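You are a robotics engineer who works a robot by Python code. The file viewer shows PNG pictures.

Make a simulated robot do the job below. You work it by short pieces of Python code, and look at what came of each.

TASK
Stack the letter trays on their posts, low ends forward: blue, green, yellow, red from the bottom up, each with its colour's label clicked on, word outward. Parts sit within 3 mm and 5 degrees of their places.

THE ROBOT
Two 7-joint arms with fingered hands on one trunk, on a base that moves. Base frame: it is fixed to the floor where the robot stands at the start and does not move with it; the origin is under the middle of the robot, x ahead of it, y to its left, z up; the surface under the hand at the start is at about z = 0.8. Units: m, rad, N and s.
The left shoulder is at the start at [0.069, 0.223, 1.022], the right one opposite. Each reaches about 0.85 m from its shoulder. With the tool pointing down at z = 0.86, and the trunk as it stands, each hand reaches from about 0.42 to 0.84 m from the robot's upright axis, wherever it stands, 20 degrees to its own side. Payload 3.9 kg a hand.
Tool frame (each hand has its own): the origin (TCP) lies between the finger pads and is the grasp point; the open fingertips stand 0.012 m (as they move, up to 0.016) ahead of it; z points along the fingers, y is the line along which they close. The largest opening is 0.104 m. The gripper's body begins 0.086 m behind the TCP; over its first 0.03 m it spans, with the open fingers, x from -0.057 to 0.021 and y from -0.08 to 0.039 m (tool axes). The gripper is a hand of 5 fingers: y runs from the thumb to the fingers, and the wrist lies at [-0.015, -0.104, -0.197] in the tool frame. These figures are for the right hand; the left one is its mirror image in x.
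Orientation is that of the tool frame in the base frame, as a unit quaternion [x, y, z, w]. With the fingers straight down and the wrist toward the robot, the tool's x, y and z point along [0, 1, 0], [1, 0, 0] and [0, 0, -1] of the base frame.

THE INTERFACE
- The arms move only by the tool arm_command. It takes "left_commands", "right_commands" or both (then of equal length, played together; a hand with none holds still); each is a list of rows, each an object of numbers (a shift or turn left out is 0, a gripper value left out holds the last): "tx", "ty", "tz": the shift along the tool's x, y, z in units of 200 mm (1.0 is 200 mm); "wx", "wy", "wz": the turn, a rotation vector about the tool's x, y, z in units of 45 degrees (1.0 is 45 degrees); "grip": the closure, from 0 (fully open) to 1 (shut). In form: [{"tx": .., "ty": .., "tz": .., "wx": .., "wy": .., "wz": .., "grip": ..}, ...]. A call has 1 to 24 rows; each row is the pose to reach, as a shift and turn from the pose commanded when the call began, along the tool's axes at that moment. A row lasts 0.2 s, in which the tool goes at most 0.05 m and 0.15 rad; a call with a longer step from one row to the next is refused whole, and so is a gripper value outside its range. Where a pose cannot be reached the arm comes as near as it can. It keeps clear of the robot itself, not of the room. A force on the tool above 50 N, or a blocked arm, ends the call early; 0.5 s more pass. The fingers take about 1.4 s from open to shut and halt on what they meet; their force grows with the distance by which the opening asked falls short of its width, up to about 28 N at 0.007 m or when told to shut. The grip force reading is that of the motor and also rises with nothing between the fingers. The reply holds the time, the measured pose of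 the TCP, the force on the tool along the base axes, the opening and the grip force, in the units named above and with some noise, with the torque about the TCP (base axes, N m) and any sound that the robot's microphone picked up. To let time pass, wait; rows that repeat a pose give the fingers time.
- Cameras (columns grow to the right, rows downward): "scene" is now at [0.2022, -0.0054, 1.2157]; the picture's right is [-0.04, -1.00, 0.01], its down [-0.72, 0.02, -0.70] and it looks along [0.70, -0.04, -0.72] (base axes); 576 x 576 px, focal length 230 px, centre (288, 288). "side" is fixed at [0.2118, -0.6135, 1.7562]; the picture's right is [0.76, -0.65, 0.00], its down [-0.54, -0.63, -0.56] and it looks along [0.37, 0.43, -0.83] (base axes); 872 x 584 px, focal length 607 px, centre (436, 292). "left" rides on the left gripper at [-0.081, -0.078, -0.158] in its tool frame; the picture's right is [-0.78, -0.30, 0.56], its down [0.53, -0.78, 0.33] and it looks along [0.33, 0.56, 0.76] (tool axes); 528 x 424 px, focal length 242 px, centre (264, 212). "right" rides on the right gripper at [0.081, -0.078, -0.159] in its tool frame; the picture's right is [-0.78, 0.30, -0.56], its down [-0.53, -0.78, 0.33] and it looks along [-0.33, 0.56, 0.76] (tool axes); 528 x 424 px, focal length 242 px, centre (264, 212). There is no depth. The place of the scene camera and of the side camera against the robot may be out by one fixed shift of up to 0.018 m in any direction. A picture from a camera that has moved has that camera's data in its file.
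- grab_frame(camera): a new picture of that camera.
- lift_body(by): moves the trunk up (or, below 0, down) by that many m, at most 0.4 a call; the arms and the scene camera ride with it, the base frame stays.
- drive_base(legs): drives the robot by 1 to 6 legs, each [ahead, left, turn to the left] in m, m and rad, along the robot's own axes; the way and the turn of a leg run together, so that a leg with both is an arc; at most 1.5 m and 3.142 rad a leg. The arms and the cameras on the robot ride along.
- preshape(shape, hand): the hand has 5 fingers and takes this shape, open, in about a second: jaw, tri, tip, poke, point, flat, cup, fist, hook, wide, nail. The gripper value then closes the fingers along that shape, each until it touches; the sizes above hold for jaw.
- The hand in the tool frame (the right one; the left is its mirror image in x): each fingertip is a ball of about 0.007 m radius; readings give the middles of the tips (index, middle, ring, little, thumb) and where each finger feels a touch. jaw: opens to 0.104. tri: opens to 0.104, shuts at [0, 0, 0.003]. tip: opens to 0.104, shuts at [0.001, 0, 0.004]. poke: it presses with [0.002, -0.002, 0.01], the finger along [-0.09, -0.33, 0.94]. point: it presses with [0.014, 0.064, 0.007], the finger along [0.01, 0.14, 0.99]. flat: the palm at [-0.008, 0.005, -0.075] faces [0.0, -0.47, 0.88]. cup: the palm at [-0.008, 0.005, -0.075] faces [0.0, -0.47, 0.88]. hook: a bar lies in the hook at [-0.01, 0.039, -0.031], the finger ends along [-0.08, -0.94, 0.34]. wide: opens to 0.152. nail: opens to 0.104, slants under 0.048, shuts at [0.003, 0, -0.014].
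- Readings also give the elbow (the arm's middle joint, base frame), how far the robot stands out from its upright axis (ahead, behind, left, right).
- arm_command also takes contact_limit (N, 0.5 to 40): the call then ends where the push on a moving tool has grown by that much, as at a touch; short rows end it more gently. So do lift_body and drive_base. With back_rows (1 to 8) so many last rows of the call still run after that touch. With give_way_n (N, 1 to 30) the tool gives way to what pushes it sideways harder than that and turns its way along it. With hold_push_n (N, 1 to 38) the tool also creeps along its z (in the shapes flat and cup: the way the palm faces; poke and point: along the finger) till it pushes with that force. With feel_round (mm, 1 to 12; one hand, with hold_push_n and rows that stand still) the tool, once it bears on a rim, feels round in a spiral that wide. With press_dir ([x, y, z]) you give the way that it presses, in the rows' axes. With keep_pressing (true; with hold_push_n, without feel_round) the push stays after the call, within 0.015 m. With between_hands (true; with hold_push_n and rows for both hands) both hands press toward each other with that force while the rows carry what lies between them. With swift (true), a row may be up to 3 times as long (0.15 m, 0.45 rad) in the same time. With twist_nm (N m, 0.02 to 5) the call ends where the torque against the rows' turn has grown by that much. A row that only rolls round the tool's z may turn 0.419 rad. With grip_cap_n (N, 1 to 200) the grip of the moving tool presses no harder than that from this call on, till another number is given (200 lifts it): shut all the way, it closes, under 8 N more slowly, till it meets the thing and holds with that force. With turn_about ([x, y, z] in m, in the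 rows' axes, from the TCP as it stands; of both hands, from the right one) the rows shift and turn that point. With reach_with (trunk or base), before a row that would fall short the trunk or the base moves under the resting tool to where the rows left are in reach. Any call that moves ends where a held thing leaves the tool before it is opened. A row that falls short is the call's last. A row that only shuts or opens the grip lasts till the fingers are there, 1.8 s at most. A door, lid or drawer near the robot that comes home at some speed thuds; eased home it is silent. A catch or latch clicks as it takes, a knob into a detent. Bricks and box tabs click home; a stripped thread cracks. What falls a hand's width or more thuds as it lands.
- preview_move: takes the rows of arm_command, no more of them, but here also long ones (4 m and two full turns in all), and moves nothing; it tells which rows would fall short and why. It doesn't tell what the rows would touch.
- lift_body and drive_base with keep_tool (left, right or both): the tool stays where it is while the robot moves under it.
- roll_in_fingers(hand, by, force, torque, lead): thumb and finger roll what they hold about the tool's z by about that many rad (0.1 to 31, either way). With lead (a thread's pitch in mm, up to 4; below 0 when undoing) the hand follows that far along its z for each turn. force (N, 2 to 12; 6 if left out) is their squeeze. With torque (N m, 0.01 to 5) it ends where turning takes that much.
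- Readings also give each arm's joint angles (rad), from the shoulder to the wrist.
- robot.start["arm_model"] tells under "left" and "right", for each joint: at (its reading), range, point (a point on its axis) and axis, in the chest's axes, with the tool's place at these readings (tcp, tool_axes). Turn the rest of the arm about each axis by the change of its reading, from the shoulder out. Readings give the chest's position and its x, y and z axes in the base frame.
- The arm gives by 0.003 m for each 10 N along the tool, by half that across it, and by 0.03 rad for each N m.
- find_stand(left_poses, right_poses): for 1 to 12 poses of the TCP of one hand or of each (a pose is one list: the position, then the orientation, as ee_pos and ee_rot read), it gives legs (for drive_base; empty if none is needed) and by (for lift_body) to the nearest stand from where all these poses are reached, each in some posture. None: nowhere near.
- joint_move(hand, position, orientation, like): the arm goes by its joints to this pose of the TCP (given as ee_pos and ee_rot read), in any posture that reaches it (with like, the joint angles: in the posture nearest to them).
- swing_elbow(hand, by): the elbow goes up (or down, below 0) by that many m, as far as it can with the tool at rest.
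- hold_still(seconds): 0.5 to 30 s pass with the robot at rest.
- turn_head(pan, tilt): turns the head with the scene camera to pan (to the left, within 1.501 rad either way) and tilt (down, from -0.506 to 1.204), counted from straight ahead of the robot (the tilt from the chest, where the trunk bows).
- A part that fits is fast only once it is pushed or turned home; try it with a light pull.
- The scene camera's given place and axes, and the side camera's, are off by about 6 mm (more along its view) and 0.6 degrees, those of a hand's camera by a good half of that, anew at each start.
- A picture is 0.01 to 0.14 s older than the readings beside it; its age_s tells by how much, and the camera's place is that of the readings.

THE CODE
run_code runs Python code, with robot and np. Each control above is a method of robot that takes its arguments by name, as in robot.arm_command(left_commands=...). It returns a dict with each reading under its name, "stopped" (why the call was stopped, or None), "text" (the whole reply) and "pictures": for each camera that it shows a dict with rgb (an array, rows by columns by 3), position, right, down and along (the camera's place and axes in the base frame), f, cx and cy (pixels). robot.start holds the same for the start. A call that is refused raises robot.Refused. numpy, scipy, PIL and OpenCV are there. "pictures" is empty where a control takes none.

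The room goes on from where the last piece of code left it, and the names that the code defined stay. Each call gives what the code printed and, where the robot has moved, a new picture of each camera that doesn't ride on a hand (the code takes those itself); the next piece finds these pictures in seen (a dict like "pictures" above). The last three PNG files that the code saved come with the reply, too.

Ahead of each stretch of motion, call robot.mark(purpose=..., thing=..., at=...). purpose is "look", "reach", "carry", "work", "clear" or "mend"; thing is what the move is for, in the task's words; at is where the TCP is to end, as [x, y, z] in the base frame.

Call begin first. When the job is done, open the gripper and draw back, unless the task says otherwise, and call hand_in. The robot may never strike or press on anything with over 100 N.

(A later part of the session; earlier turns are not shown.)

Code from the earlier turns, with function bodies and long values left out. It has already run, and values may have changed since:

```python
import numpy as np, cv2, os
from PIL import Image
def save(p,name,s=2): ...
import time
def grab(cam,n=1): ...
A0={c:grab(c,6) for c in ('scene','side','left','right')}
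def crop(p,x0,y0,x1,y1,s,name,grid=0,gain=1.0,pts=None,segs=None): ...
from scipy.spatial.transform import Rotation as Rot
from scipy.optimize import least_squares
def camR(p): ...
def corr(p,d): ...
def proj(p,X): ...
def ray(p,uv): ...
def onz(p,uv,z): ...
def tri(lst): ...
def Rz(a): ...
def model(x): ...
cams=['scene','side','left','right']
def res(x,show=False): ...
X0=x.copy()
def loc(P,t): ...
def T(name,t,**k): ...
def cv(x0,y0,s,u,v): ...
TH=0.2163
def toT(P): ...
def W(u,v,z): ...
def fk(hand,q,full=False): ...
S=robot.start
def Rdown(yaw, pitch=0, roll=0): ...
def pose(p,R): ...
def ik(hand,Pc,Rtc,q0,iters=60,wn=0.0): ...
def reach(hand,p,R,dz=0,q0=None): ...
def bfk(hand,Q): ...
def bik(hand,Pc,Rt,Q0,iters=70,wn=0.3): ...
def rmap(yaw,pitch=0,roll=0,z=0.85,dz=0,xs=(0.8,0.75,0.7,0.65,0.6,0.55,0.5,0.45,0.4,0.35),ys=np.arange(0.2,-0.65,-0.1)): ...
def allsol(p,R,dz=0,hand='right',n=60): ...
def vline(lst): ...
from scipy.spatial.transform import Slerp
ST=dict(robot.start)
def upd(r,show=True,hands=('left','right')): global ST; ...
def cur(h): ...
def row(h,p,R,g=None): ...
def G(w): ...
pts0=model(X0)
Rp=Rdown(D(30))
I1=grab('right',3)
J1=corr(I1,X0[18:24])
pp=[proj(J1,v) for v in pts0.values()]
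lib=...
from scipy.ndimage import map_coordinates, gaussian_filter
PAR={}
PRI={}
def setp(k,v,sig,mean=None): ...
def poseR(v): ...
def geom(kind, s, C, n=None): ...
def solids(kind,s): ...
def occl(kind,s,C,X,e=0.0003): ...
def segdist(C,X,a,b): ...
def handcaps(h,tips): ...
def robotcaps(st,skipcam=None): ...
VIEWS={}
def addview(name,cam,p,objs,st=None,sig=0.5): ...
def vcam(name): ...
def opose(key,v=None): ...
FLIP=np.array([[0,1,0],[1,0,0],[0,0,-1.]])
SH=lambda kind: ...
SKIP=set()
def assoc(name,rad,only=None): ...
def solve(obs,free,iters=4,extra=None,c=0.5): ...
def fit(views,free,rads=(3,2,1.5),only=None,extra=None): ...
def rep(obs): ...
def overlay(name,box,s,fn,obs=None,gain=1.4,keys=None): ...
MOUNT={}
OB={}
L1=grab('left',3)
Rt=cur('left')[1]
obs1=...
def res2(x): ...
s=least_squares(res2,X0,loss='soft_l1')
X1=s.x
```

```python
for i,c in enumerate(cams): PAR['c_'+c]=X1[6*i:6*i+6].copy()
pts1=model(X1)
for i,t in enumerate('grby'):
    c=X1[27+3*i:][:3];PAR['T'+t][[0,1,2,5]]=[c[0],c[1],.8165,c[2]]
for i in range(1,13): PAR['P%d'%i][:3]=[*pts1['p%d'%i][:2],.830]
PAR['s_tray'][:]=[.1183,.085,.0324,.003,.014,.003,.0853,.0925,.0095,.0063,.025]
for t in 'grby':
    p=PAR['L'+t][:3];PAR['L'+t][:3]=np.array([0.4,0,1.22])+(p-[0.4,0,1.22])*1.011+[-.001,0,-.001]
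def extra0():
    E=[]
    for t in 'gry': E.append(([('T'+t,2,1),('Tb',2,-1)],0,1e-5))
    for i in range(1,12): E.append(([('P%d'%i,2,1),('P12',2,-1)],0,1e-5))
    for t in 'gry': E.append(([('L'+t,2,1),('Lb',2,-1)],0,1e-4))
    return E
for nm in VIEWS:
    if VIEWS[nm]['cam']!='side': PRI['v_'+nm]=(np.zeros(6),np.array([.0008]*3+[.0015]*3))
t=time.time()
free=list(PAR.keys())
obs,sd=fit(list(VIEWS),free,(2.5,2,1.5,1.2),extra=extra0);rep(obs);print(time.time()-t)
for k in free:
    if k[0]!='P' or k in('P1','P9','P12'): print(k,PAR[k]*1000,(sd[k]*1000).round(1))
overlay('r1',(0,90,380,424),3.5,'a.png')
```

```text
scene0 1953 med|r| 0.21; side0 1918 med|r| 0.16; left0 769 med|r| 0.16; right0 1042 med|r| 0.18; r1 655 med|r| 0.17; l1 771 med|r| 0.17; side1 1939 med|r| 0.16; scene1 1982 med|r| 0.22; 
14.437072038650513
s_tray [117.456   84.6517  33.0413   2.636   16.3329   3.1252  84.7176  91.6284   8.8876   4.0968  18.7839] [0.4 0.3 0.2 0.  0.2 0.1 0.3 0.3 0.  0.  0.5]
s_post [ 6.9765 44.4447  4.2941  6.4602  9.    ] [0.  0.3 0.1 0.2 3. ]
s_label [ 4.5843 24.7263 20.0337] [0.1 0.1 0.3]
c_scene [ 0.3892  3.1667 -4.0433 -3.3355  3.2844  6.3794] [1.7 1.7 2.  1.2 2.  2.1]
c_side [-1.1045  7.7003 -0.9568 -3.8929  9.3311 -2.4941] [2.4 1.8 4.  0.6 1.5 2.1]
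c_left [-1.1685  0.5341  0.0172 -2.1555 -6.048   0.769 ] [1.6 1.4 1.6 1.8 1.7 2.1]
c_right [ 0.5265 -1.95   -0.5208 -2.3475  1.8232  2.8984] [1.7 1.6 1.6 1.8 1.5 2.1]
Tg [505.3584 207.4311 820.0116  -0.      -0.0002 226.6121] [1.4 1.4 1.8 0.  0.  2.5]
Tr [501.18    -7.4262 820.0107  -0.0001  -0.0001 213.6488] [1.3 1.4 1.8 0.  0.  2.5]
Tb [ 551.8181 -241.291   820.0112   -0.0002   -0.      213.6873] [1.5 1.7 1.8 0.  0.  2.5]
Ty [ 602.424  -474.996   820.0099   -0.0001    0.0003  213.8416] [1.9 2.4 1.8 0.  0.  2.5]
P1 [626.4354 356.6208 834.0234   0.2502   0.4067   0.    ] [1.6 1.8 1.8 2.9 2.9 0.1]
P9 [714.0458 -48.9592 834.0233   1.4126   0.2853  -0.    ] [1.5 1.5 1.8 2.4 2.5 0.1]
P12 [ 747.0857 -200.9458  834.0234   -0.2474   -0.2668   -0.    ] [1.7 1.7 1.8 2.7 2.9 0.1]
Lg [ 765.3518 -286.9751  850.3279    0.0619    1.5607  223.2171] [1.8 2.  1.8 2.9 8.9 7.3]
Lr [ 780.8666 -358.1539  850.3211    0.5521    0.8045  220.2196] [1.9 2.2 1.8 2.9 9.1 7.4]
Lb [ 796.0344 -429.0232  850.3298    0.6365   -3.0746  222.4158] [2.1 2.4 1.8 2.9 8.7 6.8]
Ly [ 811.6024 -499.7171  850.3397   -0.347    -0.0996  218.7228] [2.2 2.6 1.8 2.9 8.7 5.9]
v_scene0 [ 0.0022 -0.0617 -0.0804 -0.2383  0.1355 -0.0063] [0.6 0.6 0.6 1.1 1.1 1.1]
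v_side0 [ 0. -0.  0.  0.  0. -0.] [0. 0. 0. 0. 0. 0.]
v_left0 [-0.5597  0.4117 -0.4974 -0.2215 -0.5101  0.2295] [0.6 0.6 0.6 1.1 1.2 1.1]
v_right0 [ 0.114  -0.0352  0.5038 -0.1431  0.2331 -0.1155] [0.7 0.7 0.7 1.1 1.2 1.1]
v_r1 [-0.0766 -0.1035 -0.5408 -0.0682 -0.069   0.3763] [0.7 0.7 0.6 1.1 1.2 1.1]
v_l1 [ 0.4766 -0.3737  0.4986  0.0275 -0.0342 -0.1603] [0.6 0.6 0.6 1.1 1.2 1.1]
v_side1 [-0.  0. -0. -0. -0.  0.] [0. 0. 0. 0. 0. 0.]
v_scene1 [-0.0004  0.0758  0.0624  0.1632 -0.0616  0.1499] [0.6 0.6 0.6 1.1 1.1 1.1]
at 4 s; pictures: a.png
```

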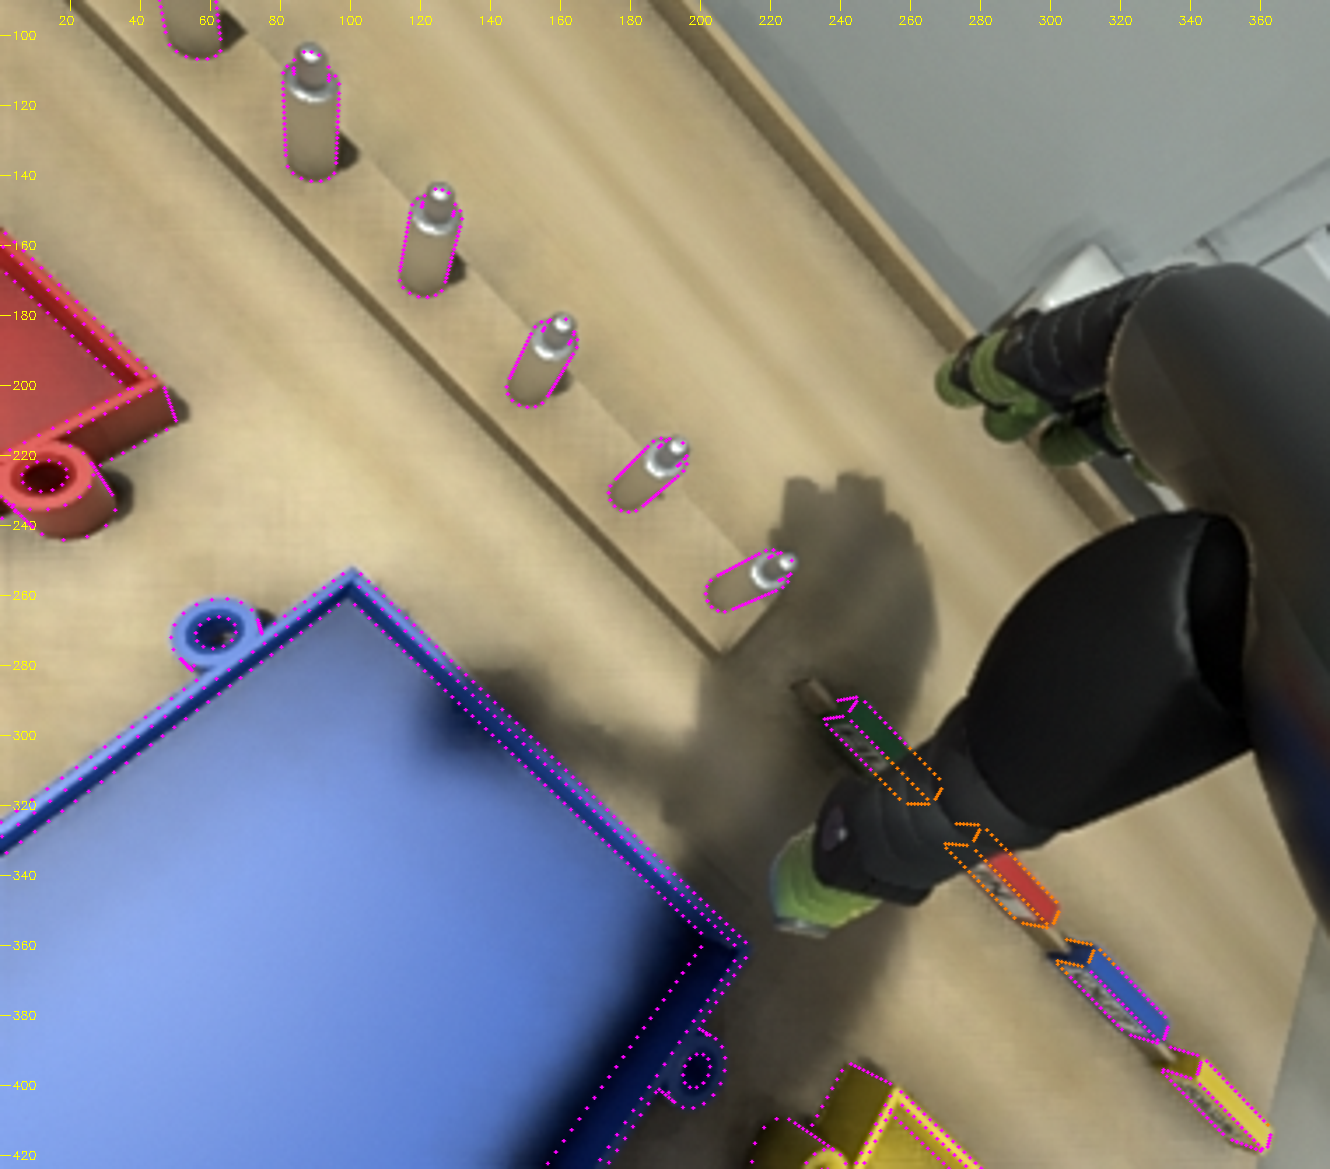

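```python
lib2=r'''
def path(h,vias,vmax=0.045,acc=0.016,v0=0.012,v1=0.006,blend=0.04,start=None,n=None):
    # vias: (pos,R or None,width or None); returns list of (p,R,g)
    p0,R0=start or cur(h);Ps=[p0]+[np.array(v[0],float) for v in vias]
    dense=[Ps[0]];key=[0]
    for i in range(1,len(Ps)):
        if i<len(Ps)-1:
            a,b=Ps[i]-Ps[i-1],Ps[i+1]-Ps[i];la,lb=np.linalg.norm(a),np.linalg.norm(b)
            A=Ps[i]-a/la*min(blend,la*(.5 if i>1 else .7));B=Ps[i]+b/lb*min(blend,lb*(.5 if i<len(Ps)-2 else .7))
            dense+=list(np.linspace(dense[-1],A,30)[1:]);t=np.linspace(0,1,21)[1:,None]
            dense+=list((1-t)**2*A+2*t*(1-t)*Ps[i]+t*t*B);key.append(len(dense)-11)
        else:
            dense+=list(np.linspace(dense[-1],Ps[i],30)[1:]);key.append(len(dense)-1)
    dense=np.array(dense);s=np.r_[0,np.cumsum(np.linalg.norm(np.diff(dense,axis=0),axis=1)+1e-7)]
    ks=[0]+[s[key[i+1]] for i,v in enumerate(vias) if v[1] is not None];Rs=[R0]+[v[1] for v in vias if v[1] is not None]
    if ks[-1]<s[-1]: ks.append(s[-1]);Rs.append(Rs[-1])
    sl=Slerp(ks,Rot.from_matrix(np.array(Rs)))
    ss=np.linspace(0,s[-1],400);RR=sl(ss);pp=np.stack([np.interp(ss,s,dense[:,k]) for k in range(3)],1)
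    dl=np.maximum(np.diff(ss),(RR[:-1].inv()*RR[1:]).magnitude()*vmax/0.135);c=np.r_[0,np.cumsum(dl)];cm=(c[1:]+c[:-1])/2
    vel=np.minimum(vmax,np.minimum(np.sqrt(v0**2+2*acc*cm*.6),np.sqrt(v1**2+2*acc*(c[-1]-cm)*.5)));tt=np.r_[0,np.cumsum(dl/vel)]
    N=max(int(np.ceil(tt[-1])),n or 1);sq=np.interp(np.arange(1,N+1)/N*tt[-1],tt,ss);sq=np.clip(sq,0,ks[-1])
    gs=[(s[key[i+1]],G(v[2])) for i,v in enumerate(vias) if v[2] is not None];out=[]
    for q in sq:
        g=None
        if gs: g=float(np.interp(q,[0]+[a for a,b in gs],[GRIP[h]]+[b for a,b in gs]))
        out.append((np.array([np.interp(q,s,dense[:,k]) for k in range(3)]),sl(q).as_matrix(),g))
    return out
def send(L=None,R=None,show=True,**kw):
    n=max(len(L or []),len(R or []));r=None;hs=[h for h,x in (('left',L),('right',R)) if x]
    rows={}
    for h,x in (('left',L),('right',R)):
        if x: x=list(x)+[x[-1]]*(n-len(x));rows[h]=x
    base={h:cur(h) for h in rows}
    nch=int(np.ceil(n/24));cuts=np.linspace(0,n,nch+1).round().astype(int)
    for a,b in zip(cuts[:-1],cuts[1:]):
        cmd={}
        for h,x in rows.items():
            p0,R0=base[h];cmd[h+'_commands']=[]
            for p,Rr,g in x[a:b]:
                t=R0.T@(p-p0)/0.2;w=Rot.from_matrix(R0.T@Rr).as_rotvec()/(np.pi/4)
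                d=dict(tx=t[0],ty=t[1],tz=t[2],wx=w[0],wy=w[1],wz=w[2])
                if g is not None: d['grip']=g;GRIP[h]=g
                cmd[h+'_commands'].append({k:float(v) for k,v in d.items()})
            base[h]=x[b-1][:2]
        r=upd(robot.arm_command(**cmd,**kw),show,hs);EST.clear()
        if r['stopped']: break
    return r
EST={}
def cur(h):
    if h in EST: return EST[h]
    return np.array(ST[h+'_ee_pos'],float),Rot.from_quat(ST[h+'_ee_rot']).as_matrix()
def go(h,vias,show=True,kw={},**k):
    x=path(h,vias,**k);return send(**{h[0].upper():x},show=show,**kw)
def steps(h,ds,g=None,show=True,**kw):
    p,R=cur(h);gs=g if isinstance(g,list) else [g]*len(ds)
    return send(**{h[0].upper():[(p+np.array(d,float),R,gg) for d,gg in zip(ds,gs)]},show=show,**kw)
def mark(purpose,thing,at): robot.mark(purpose=purpose,thing=thing,at=[round(float(a),4) for a in at])
def remount():
    for h in ('left','right'):
        vs=[(k,v) for k,v in VIEWS.items() if v['cam']==h];Rs=[];ts=[]
        for k,v in vs:
            Rt=Rot.from_quat(v['st'][h+'_ee_rot']).as_matrix();Rs.append(Rt.T@camR(v['p']));ts.append(Rt.T@(v['p']['position']-np.array(v['st'][h+'_ee_pos'])))
        nom=np.array([.081,-.078,-.159]) if h=='right' else np.array([-.081,-.078,-.158])
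        tm=(np.sum(ts,0)+6*nom)/(len(ts)+6);Rm=Rot.from_matrix(np.array(Rs)).mean().as_matrix();MOUNT[h]=(Rm,tm)
        for (k,v),Ri,ti in zip(vs,Rs,ts):
            d=np.r_[Ri.T@(tm-ti),Rot.from_matrix(Ri.T@Rm).as_rotvec()]/2;PRI['v_'+k]=(d,np.array([.0005]*3+[.001]*3))
def vtcp(name):
    v=VIEWS[name];h=v['cam'];q=corr(v['p'],PAR['v_'+name]);Rm,tm=MOUNT[h];Rt=camR(q)@Rm.T;return q['position']-Rt@tm,Rt
def opose(key,v=None):
    q=PAR[key];R=poseR(q);t=q[:3]
    if key[:2] in('L:','R:'):
        h='left' if key[0]=='L' else 'right'
        nm=v.get('ref_'+h) or (v['name'] if v['cam']==h else None)
        if nm: pt,Rt=vtcp(nm)
        else: pt,Rt=np.array(v['st'][h+'_ee_pos']),Rot.from_quat(v['st'][h+'_ee_rot']).as_matrix()
        F=Rt@FLIP;return pt+F@t,F@R,F
    return t,R,np.eye(3)
def look(name,cam,objs=None,n=3,**refs):
    addview(name,cam,grab(cam,n),OB if objs is None else objs);VIEWS[name]['name']=name
    for h,nm in refs.items(): VIEWS[name]['ref_'+h]=nm
    if cam=='scene': PRI['v_'+name]=(np.zeros(6),np.array([.0007]*3+[.0012]*3))
    remount();PAR['v_'+name]=PRI['v_'+name][0].copy()
'''
open('lib2.py','w').write(lib2);exec(lib2)
GRIP={'left':0.0,'right':0.0}
for k in VIEWS: VIEWS[k]['name']=k
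remount()
PAR['s_tray'][9]=.0058;PRI['s_tray'][0][9]=.0058;PRI['s_tray'][1][9]=1e-5
PAR['s_post'][2:4]=[.004,.0085];PRI['s_post'][0][2:4]=[.004,.0085];PRI['s_post'][1][2:4]=1e-5
free=list(PAR.keys())
obs,sd=fit(list(VIEWS),free,(1.2,1.2),extra=extra0);rep(obs)
for k in ('s_tray','c_right','Tb','P12'): print(k,PAR[k]*1000,(sd[k]*1000).round(1))
def postgrasp(key,R,h,dz=0.031):
    sx=-0.002 if h=='right' else 0.002
    return PAR[key][:3]+[0,0,dz]-R@np.array([sx,0.0008,0])
pg=postgrasp('P12',Rp,'right')
x=path('right',[(pg+[0,0,0.055],Rp,0.04),(pg,None,None)])
print(len(x));print(np.array([a[0] for a in x]))
mark('reach','post',pg)
r=send(R=x);print(pg,r['right_fingertips'])
look('r2','right')
overlay('r2',(100,150,380,424),4.5,'a.png')
```

```text
scene0 1965 med|r| 0.23; side0 1887 med|r| 0.14; left0 801 med|r| 0.15; right0 1012 med|r| 0.16; r1 659 med|r| 0.13; l1 790 med|r| 0.15; side1 1886 med|r| 0.14; scene1 1972 med|r| 0.23; 
s_tray [118.3697  85.3     33.5426   2.7934  16.6249   3.2664  85.3589  92.2357   8.9834   5.7894  19.6293] [0.3 0.2 0.1 0.  0.2 0.1 0.2 0.3 0.  0.  0.5]
c_right [ 2.1165 -0.5106 -1.0193 -1.6067  2.0888  3.3247] [1.6 1.4 1.5 1.6 1.3 1.9]
Tb [ 551.9838 -243.4757  818.2092   -0.0002   -0.0001  213.5339] [1.4 1.6 1.7 0.  0.  2.4]
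P12 [ 748.5734 -202.8871  832.4063   -0.5426   -0.7174    0.    ] [1.5 1.6 1.7 2.7 2.8 0.1]
6
[[ 0.7265 -0.2122  0.9686]
 [ 0.7357 -0.2074  0.9453]
 [ 0.7437 -0.2032  0.9152]
 [ 0.7466 -0.2017  0.8905]
 [ 0.7469 -0.2016  0.8731]
 [ 0.7469 -0.2016  0.8634]]
t 6.5 stopped: None
  right [0.7457, -0.2003, 0.8648] T [ 0.1986 -0.002   0.8648] [0.5, 0.866, 0.001, 0.002] F [1.1, 0.7, 0.7] M [0.0, 0.0, 0.0] w 0.0409 gf 0.1 elbowT [-0.2   -0.068  1.025] q [1.782, 0.463, -1.379, 0.824, 1.555, -1.072, -0.194]
  extra {"right joints allow a turn about the tool's z of": [1.571, -0.349]}
[ 0.7469 -0.2016  0.8634] [[0.0063, 0.0271, 0.0039], [-0.0108, 0.0268, 0.0047], [-0.0268, 0.0279, 0.0002], [-0.0425, 0.029, -0.0123], [0.0002, -0.0281, 0.003]]
at 6 s; pictures: scene, side, a.png
```

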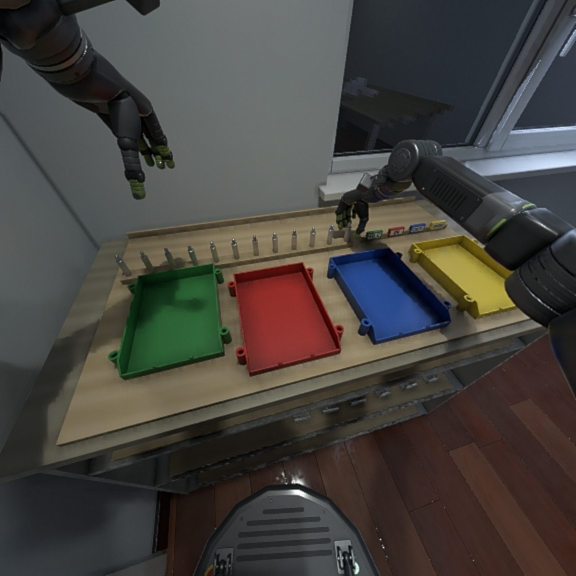

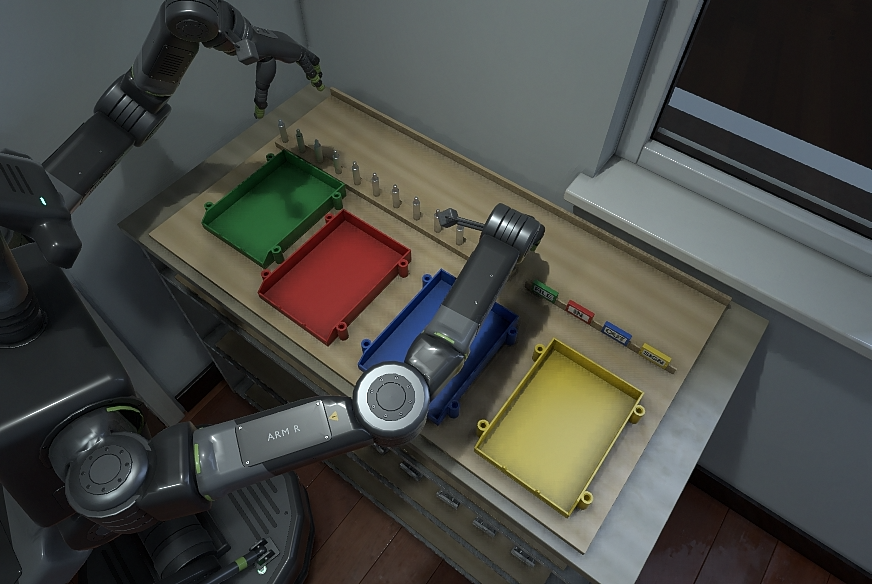

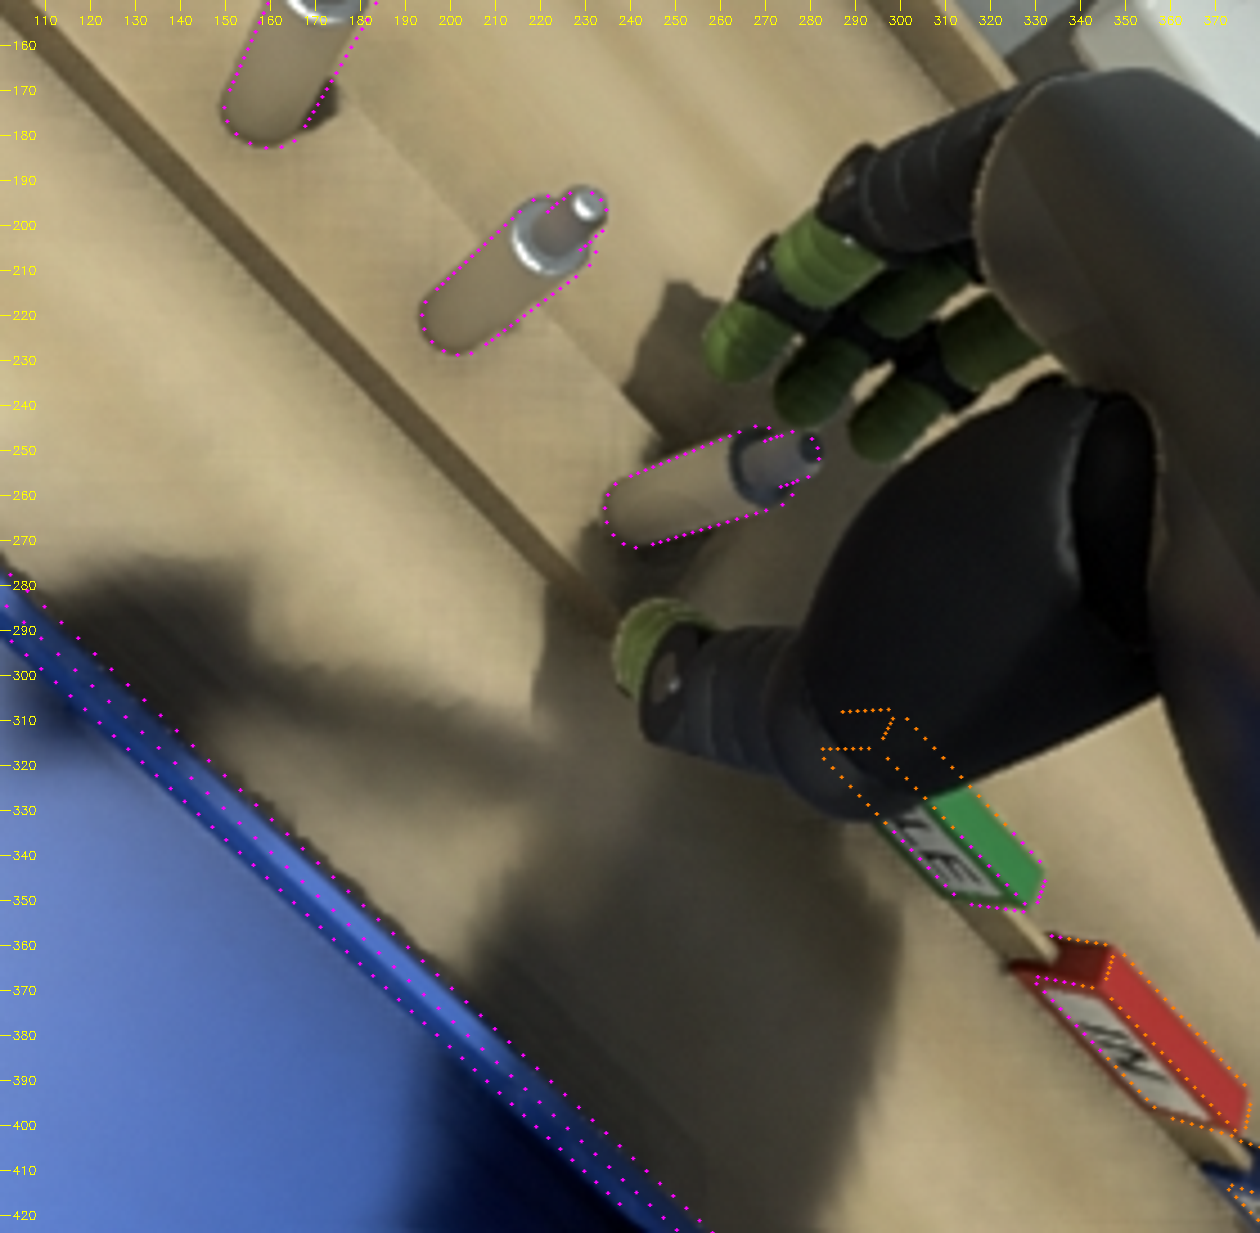

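```python
PAR['s_label'][2]=.026;PRI['s_label'][0][2]=.026
free=list(PAR.keys())
obs,sd=fit(list(VIEWS),free,(2,1.2),extra=extra0);rep(obs)
for k in ('s_tray','s_post','s_label','c_right','Tb','P12','v_r2'): print(k,PAR[k]*1000,(sd[k]*1000).round(1))
def tipsov(name,box,s,fn,gain=2.2):
    v=VIEWS[name];h=v['cam'];a=overlay(name,box,s,None,gain=gain);cam=vcam(name);p,R=vtcp(name)
    for tp in v['st'][h+'_fingertips']:
        X=p+R@np.array(tp);d=X-cam['position'];d/=np.linalg.norm(d);e1=np.cross(d,[0,0,1.]);e1/=np.linalg.norm(e1);e2=np.cross(d,e1)
        for an in np.linspace(0,2*np.pi,24):
            u=proj(cam,X+.007*(np.cos(an)*e1+np.sin(an)*e2));cv2.circle(a,(int((u[0]-box[0])*s),int((u[1]-box[1])*s)),2,(0,255,255),-1)
    if fn: Image.fromarray(a).save(fn)
    return a
tipsov('r2',(220,200,320,320),10,'a.png')
tipsov('r1',(210,175,330,365),7,'b.png')
p,R=vtcp('r2');print(p,R.T@(PAR['P12'][:3]-p))
```

```text
scene0 1969 med|r| 0.24; side0 1901 med|r| 0.14; left0 806 med|r| 0.15; right0 999 med|r| 0.16; r1 661 med|r| 0.14; l1 787 med|r| 0.16; side1 1889 med|r| 0.15; scene1 1971 med|r| 0.23; r2 432 med|r| 0.11; 
s_tray [118.2249  85.2011  33.4937   2.7626  16.4612   3.2745  85.2913  92.1522   8.9754   5.7893  19.4703] [0.3 0.2 0.1 0.  0.2 0.1 0.2 0.2 0.  0.  0.5]
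s_post [ 7.0232 44.859   4.0035  8.4991  9.    ] [0.  0.2 0.  0.  3. ]
s_label [ 4.5825 24.9239 26.9134] [0.1 0.1 0.3]
c_right [ 2.3714 -0.4968 -0.6835 -0.7247  1.5065  2.8251] [1.5 1.4 1.5 1.5 1.1 1.8]
Tb [ 552.009  -243.4668  818.4895   -0.0002   -0.0001  214.9449] [1.4 1.4 1.7 0.  0.  2.3]
P12 [ 748.3527 -202.529   832.6748   -0.0549   -0.7783   -0.    ] [1.5 1.5 1.6 2.3 2.8 0.1]
v_r2 [-0.4048 -0.6242  0.484   0.0107  0.6579  1.2243] [0.4 0.4 0.4 0.8 0.8 0.7]
[ 0.7459 -0.2015  0.8651] [-0.002   0.0015  0.0324]
at 6 s; pictures: a.png, b.png
```

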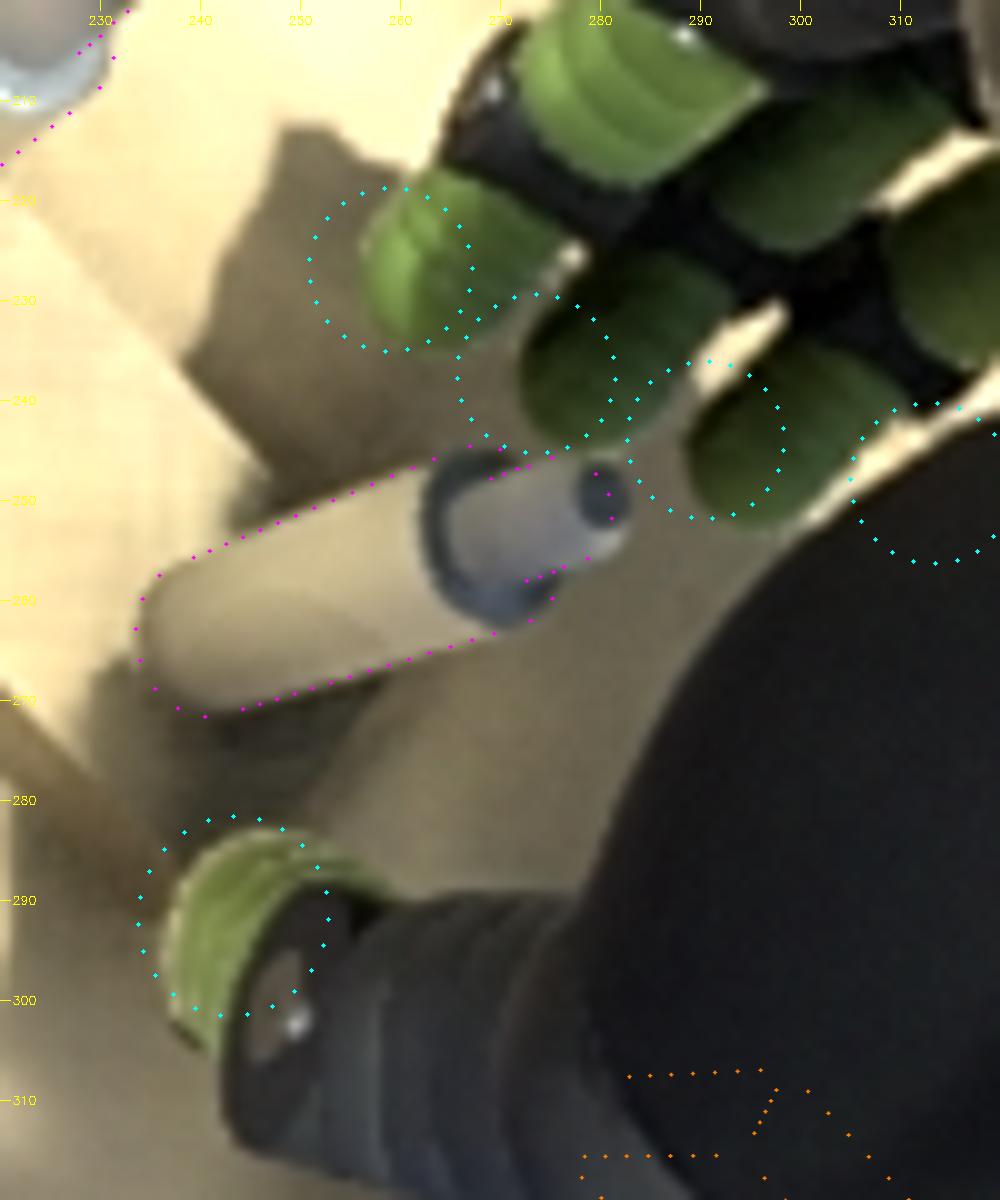

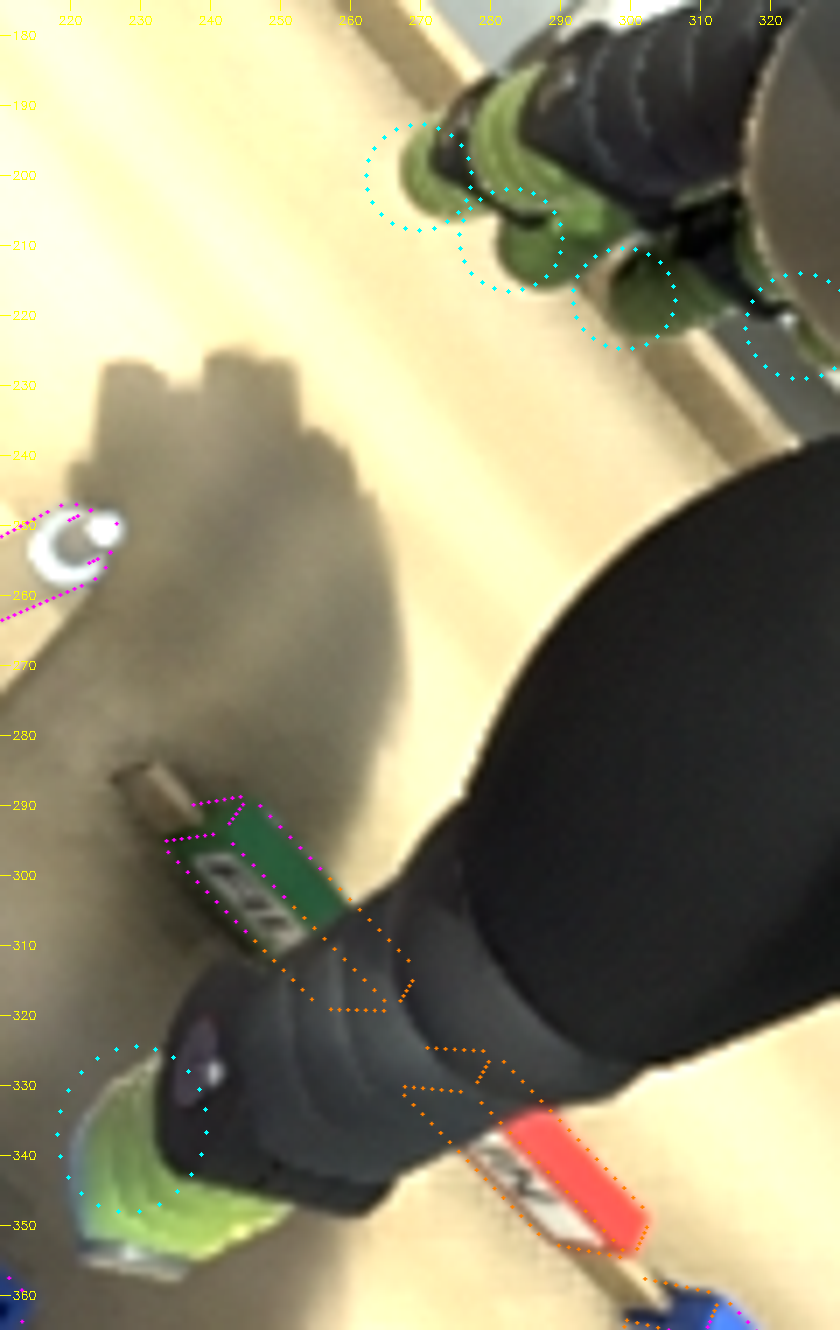

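```python
r=steps('right',[(0,0,0)],1.0);print(r['text'])
look('r3','right')
tipsov('r3',(210,200,320,320),10,'a.png')
```

```text
t 8.4 stopped: None
  right [0.7462, -0.2001, 0.8647] T [ 0.1991 -0.0019  0.8647] [0.5, 0.866, 0.001, 0.002] F [0.4, 0.9, -0.7] M [0.02, -0.03, -0.01] w 0.0055 gf 19.9 elbowT [-0.199 -0.069  1.024] q [1.78, 0.463, -1.379, 0.824, 1.555, -1.072, -0.195]
  extra {'left_mean force': [0.12, -0.05, 0.15], 'right_mean force': [-0.03, 0.01, 0.08], 'right_touch': [[0.0045, 0.0117, 0.0042], [-0.0065, 0.0053, 0.0025], None, None, [0.0004, -0.0013, 0.002]], "right joints allow a turn about the tool's z of": [1.571, -0.349]}
clock: 8.4
left_ee_pos: [0.5778, 0.1803, 1.0735]
left_ee_rot: [0.707, 0.707, -0.001, -0.001]
left_wrist_force: [-0.7, 0.0, -0.2]
left_mean force: [0.12, -0.05, 0.15]
left_wrist_torque: [0.01, -0.01, 0.02]
left_width: 0.1034
left_gripper_force: 0.0
left_shape: jaw
left_fingertips: [[-0.0059, 0.0577, 0.0032], [0.011, 0.0588, 0.0045], [0.0278, 0.0588, -0.0003], [0.0433, 0.0569, -0.0191], [0.0, -0.0588, 0.0024]]
left_joint angles: [1.803, 0.483, -0.723, 1.576, 0.963, -2.018, 0.71]
left_elbow: [0.3638, 0.3637, 1.0448]
right_ee_pos: [0.7462, -0.2001, 0.8647]
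right_ee_rot: [0.5, 0.866, 0.001, 0.002]
right_wrist_force: [0.4, 0.9, -0.7]
right_mean force: [-0.03, 0.01, 0.08]
right_wrist_torque: [0.02, -0.03, -0.01]
right_width: 0.0055
right_gripper_force: 19.9
right_shape: jaw
right_fingertips: [[0.0069, 0.0146, 0.006], [-0.0109, 0.0054, 0.0018], [-0.0267, 0.0057, 0.0019], [-0.0421, 0.0069, -0.0121], [0.0004, -0.0064, 0.0017]]
right_touch: [[0.0045, 0.0117, 0.0042], [-0.0065, 0.0053, 0.0025], -, -, [0.0004, -0.0013, 0.002]]
right_joint angles: [1.78, 0.463, -1.379, 0.824, 1.555, -1.072, -0.195]
right_elbow: [0.3713, -0.3509, 1.024]
right joints allow a turn about the tool's z of: [1.571, -0.349]
trunk travel left (down, up): [-0.15, 0.241]
robot x, y, heading: [0.0013, 0.0025, 0.002]
stands out: [0.801, 0.431, 0.443, 0.42]
chest position: [0.0341, 0.001, 1.029]
chest axes: [[0.9776, 0.0001, -0.2105], [0.0, 1.0, 0.0001], [0.2105, -0.0001, 0.9776]]
head pan, tilt: [-0.044, 0.59]
at 8 s; pictures: scene, side, a.png
```

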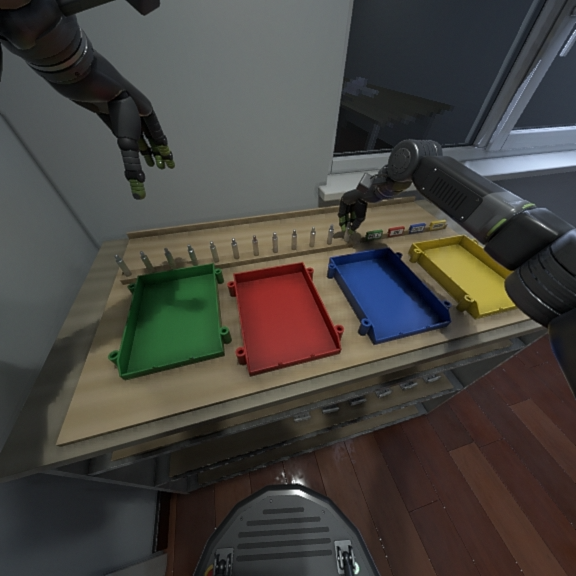

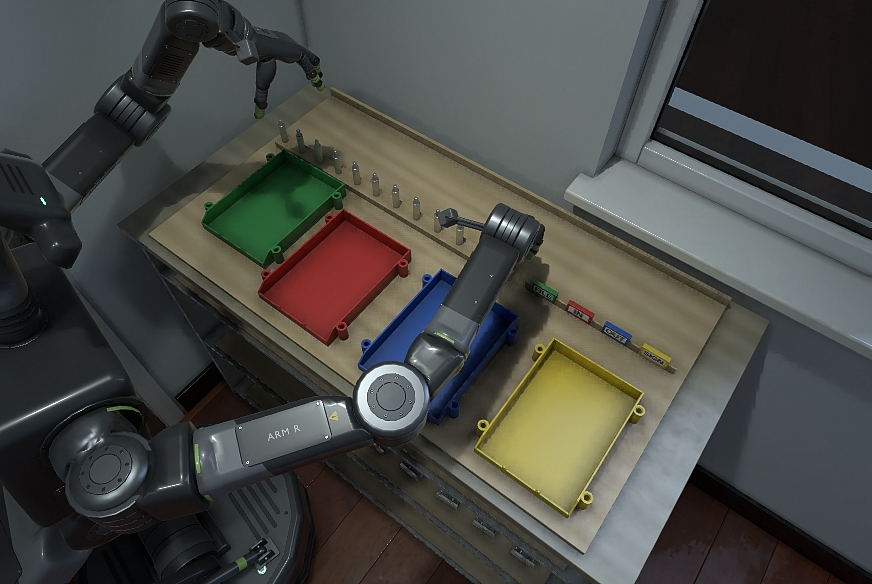

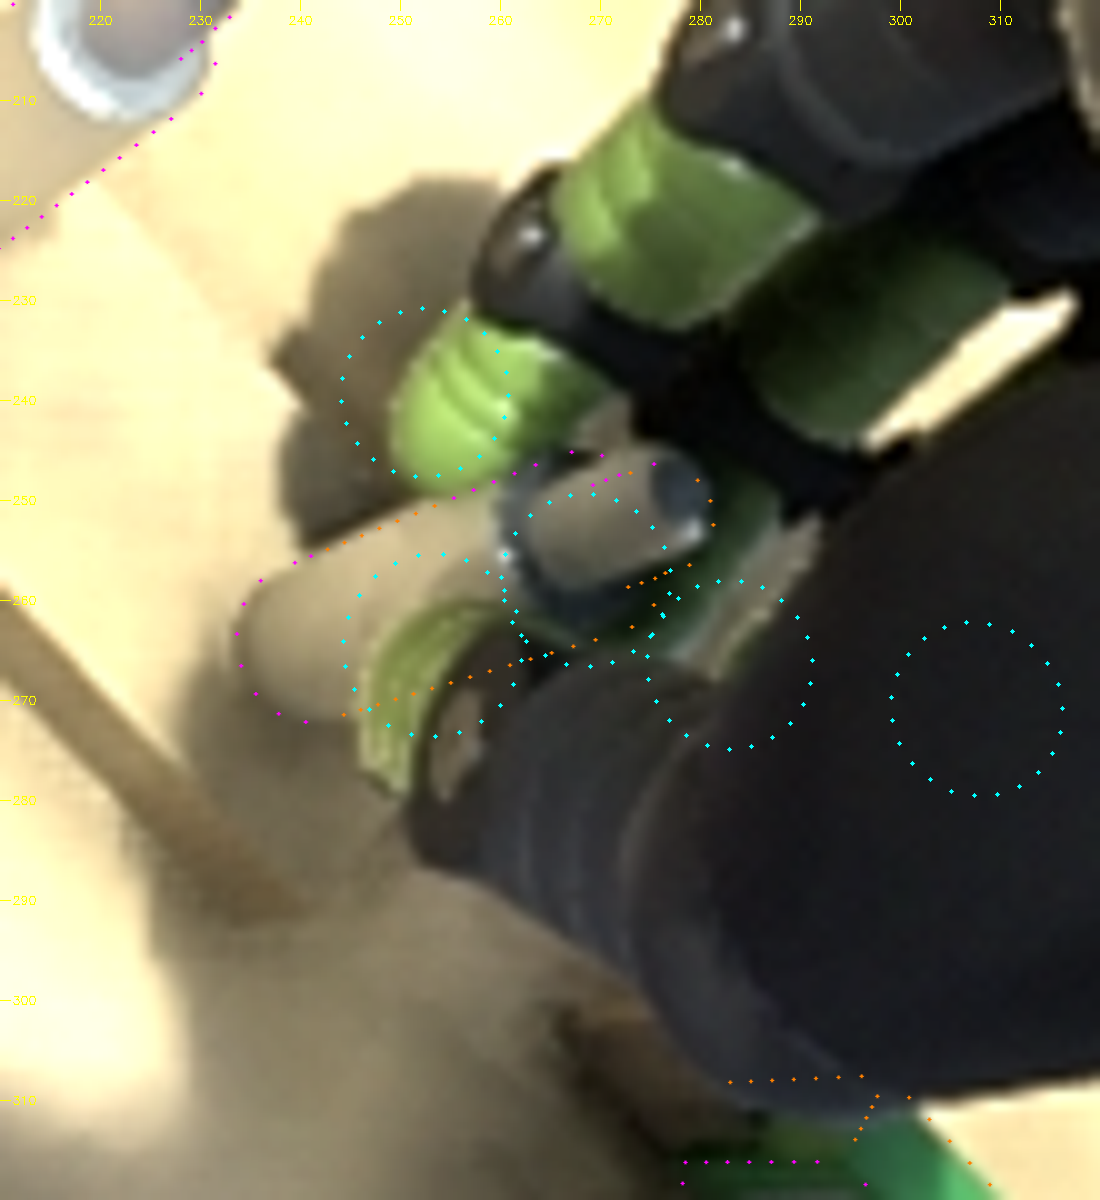

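```python
def nl(f,keys,sig):
    f0=np.atleast_1d(f());T=[[] for _ in f0];val=-f0.copy()
    for k in keys:
        for i in range(len(PAR[k])):
            PAR[k][i]+=1e-5;d=(np.atleast_1d(f())-f0)/1e-5;PAR[k][i]-=1e-5
            for j in range(len(f0)): T[j].append((k,i,d[j]));val[j]+=d[j]*PAR[k][i]
    return [(T[j],val[j],s) for j,s in zip(range(len(f0)),np.ones(len(f0))*sig)]
def touchcentre(tc,r=0.007):
    P=np.array([t for t in tc if t is not None]);s=least_squares(lambda c:np.linalg.norm(P[:,:2]-c,axis=1)-r,P[:,:2].mean(0))
    return np.r_[s.x,P[:,2].mean()],s.fun
tcn,e=touchcentre(ST['right_touch']);print(tcn,e)
setp('P12b',PAR['P12'].copy(),[.01,.01,.01,.05,.05,1e-4])
VIEWS['r3']['objs'].pop('P12');VIEWS['r3']['objs']['P12b']='post'
for h in ('left','right'): PRI['c_'+h]=(np.zeros(6),np.array([.0025,.0025,.0035]+[.005]*3))
def axis_in_tool(key,view,zt):
    p,R=vtcp(view);t,Ro,_=opose(key,VIEWS[view]);a=R.T@(t-p);d=R.T@Ro[:,2];return a+d*(zt-a[2])/d[2]
TOUCH=[('P12b','r3',tcn)]
def extra1():
    E=extra0()
    for i in range(3): E.append(([('P12b',i,1),('P12',i,-1)],0,3e-4 if i<2 else 1e-4))
    for key,view,c in TOUCH: E+=nl(lambda:axis_in_tool(key,view,c[2])[:2]-c[:2],[key,'v_'+view],0.0005)
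    return E
fit(['r3'],['P12b','v_r3'],(3,2),extra=lambda:extra1()[:-2]);print(PAR['P12b'],axis_in_tool('P12b','r3',.003))
free=list(PAR.keys())
obs,sd=fit(list(VIEWS),free,(1.5,1.2),extra=extra1);rep(obs)
for k in ('s_tray','s_post','c_right','c_left','Tb','P12','P12b','v_r2','v_r3'): print(k,PAR[k]*1000,(sd[k]*1000).round(1))
print(axis_in_tool('P12b','r3',.003))
tipsov('r3',(210,200,320,320),10,'a.png');tipsov('r2',(220,200,320,320),10,'b.png')
```

```text
[0.0005 0.0058 0.0029] [0.0001 0.0001 0.0001]
[ 0.7484 -0.2026  0.8327 -0.0401 -0.0619  0.    ] [-0.0005  0.0002  0.003 ]
scene0 1958 med|r| 0.24; side0 1894 med|r| 0.14; left0 802 med|r| 0.15; right0 1025 med|r| 0.16; r1 647 med|r| 0.14; l1 794 med|r| 0.16; side1 1886 med|r| 0.14; scene1 1969 med|r| 0.24; r2 416 med|r| 0.11; r3 414 med|r| 0.12; 
s_tray [118.0201  85.0552  33.4624   2.7683  16.5388   3.2785  85.144   91.9944   8.9586   5.7899  19.426 ] [0.2 0.1 0.1 0.  0.2 0.1 0.1 0.1 0.  0.  0.5]
s_post [ 7.0012 44.864   4.0043  8.4996  9.    ] [0.  0.1 0.  0.  3. ]
c_right [ 2.704  -3.9702  2.0112  2.4087 -0.3279 -0.968 ] [0.9 0.7 1.3 1.2 1.  1.4]
c_left [-2.7763  0.3802  0.9027 -5.0492 -8.3758 -5.0627] [1.1 0.9 1.3 1.4 1.4 1.5]
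Tb [ 555.8699 -241.1789  818.227    -0.0002   -0.0001  220.4382] [0.6 0.6 1.6 0.  0.  1.7]
P12 [ 751.6193 -199.2492  832.3739   -0.1211   -0.7568    0.    ] [0.7 0.6 1.6 2.3 2.8 0.1]
P12b [ 751.6016 -199.3     832.3643  -35.5801  -39.2681    0.    ] [ 0.7  0.6  1.6  6.8 15.   0.1]
v_r2 [-0.3408 -0.4952  0.4131  0.0151  0.6435  0.9397] [0.3 0.3 0.3 0.7 0.8 0.6]
v_r3 [-0.3341 -0.4917 -0.0418 -0.042   0.3846  0.8342] [0.3 0.3 0.3 0.7 0.8 0.6]
[0.0004 0.0052 0.003 ]
at 8 s; pictures: a.png, b.png
```

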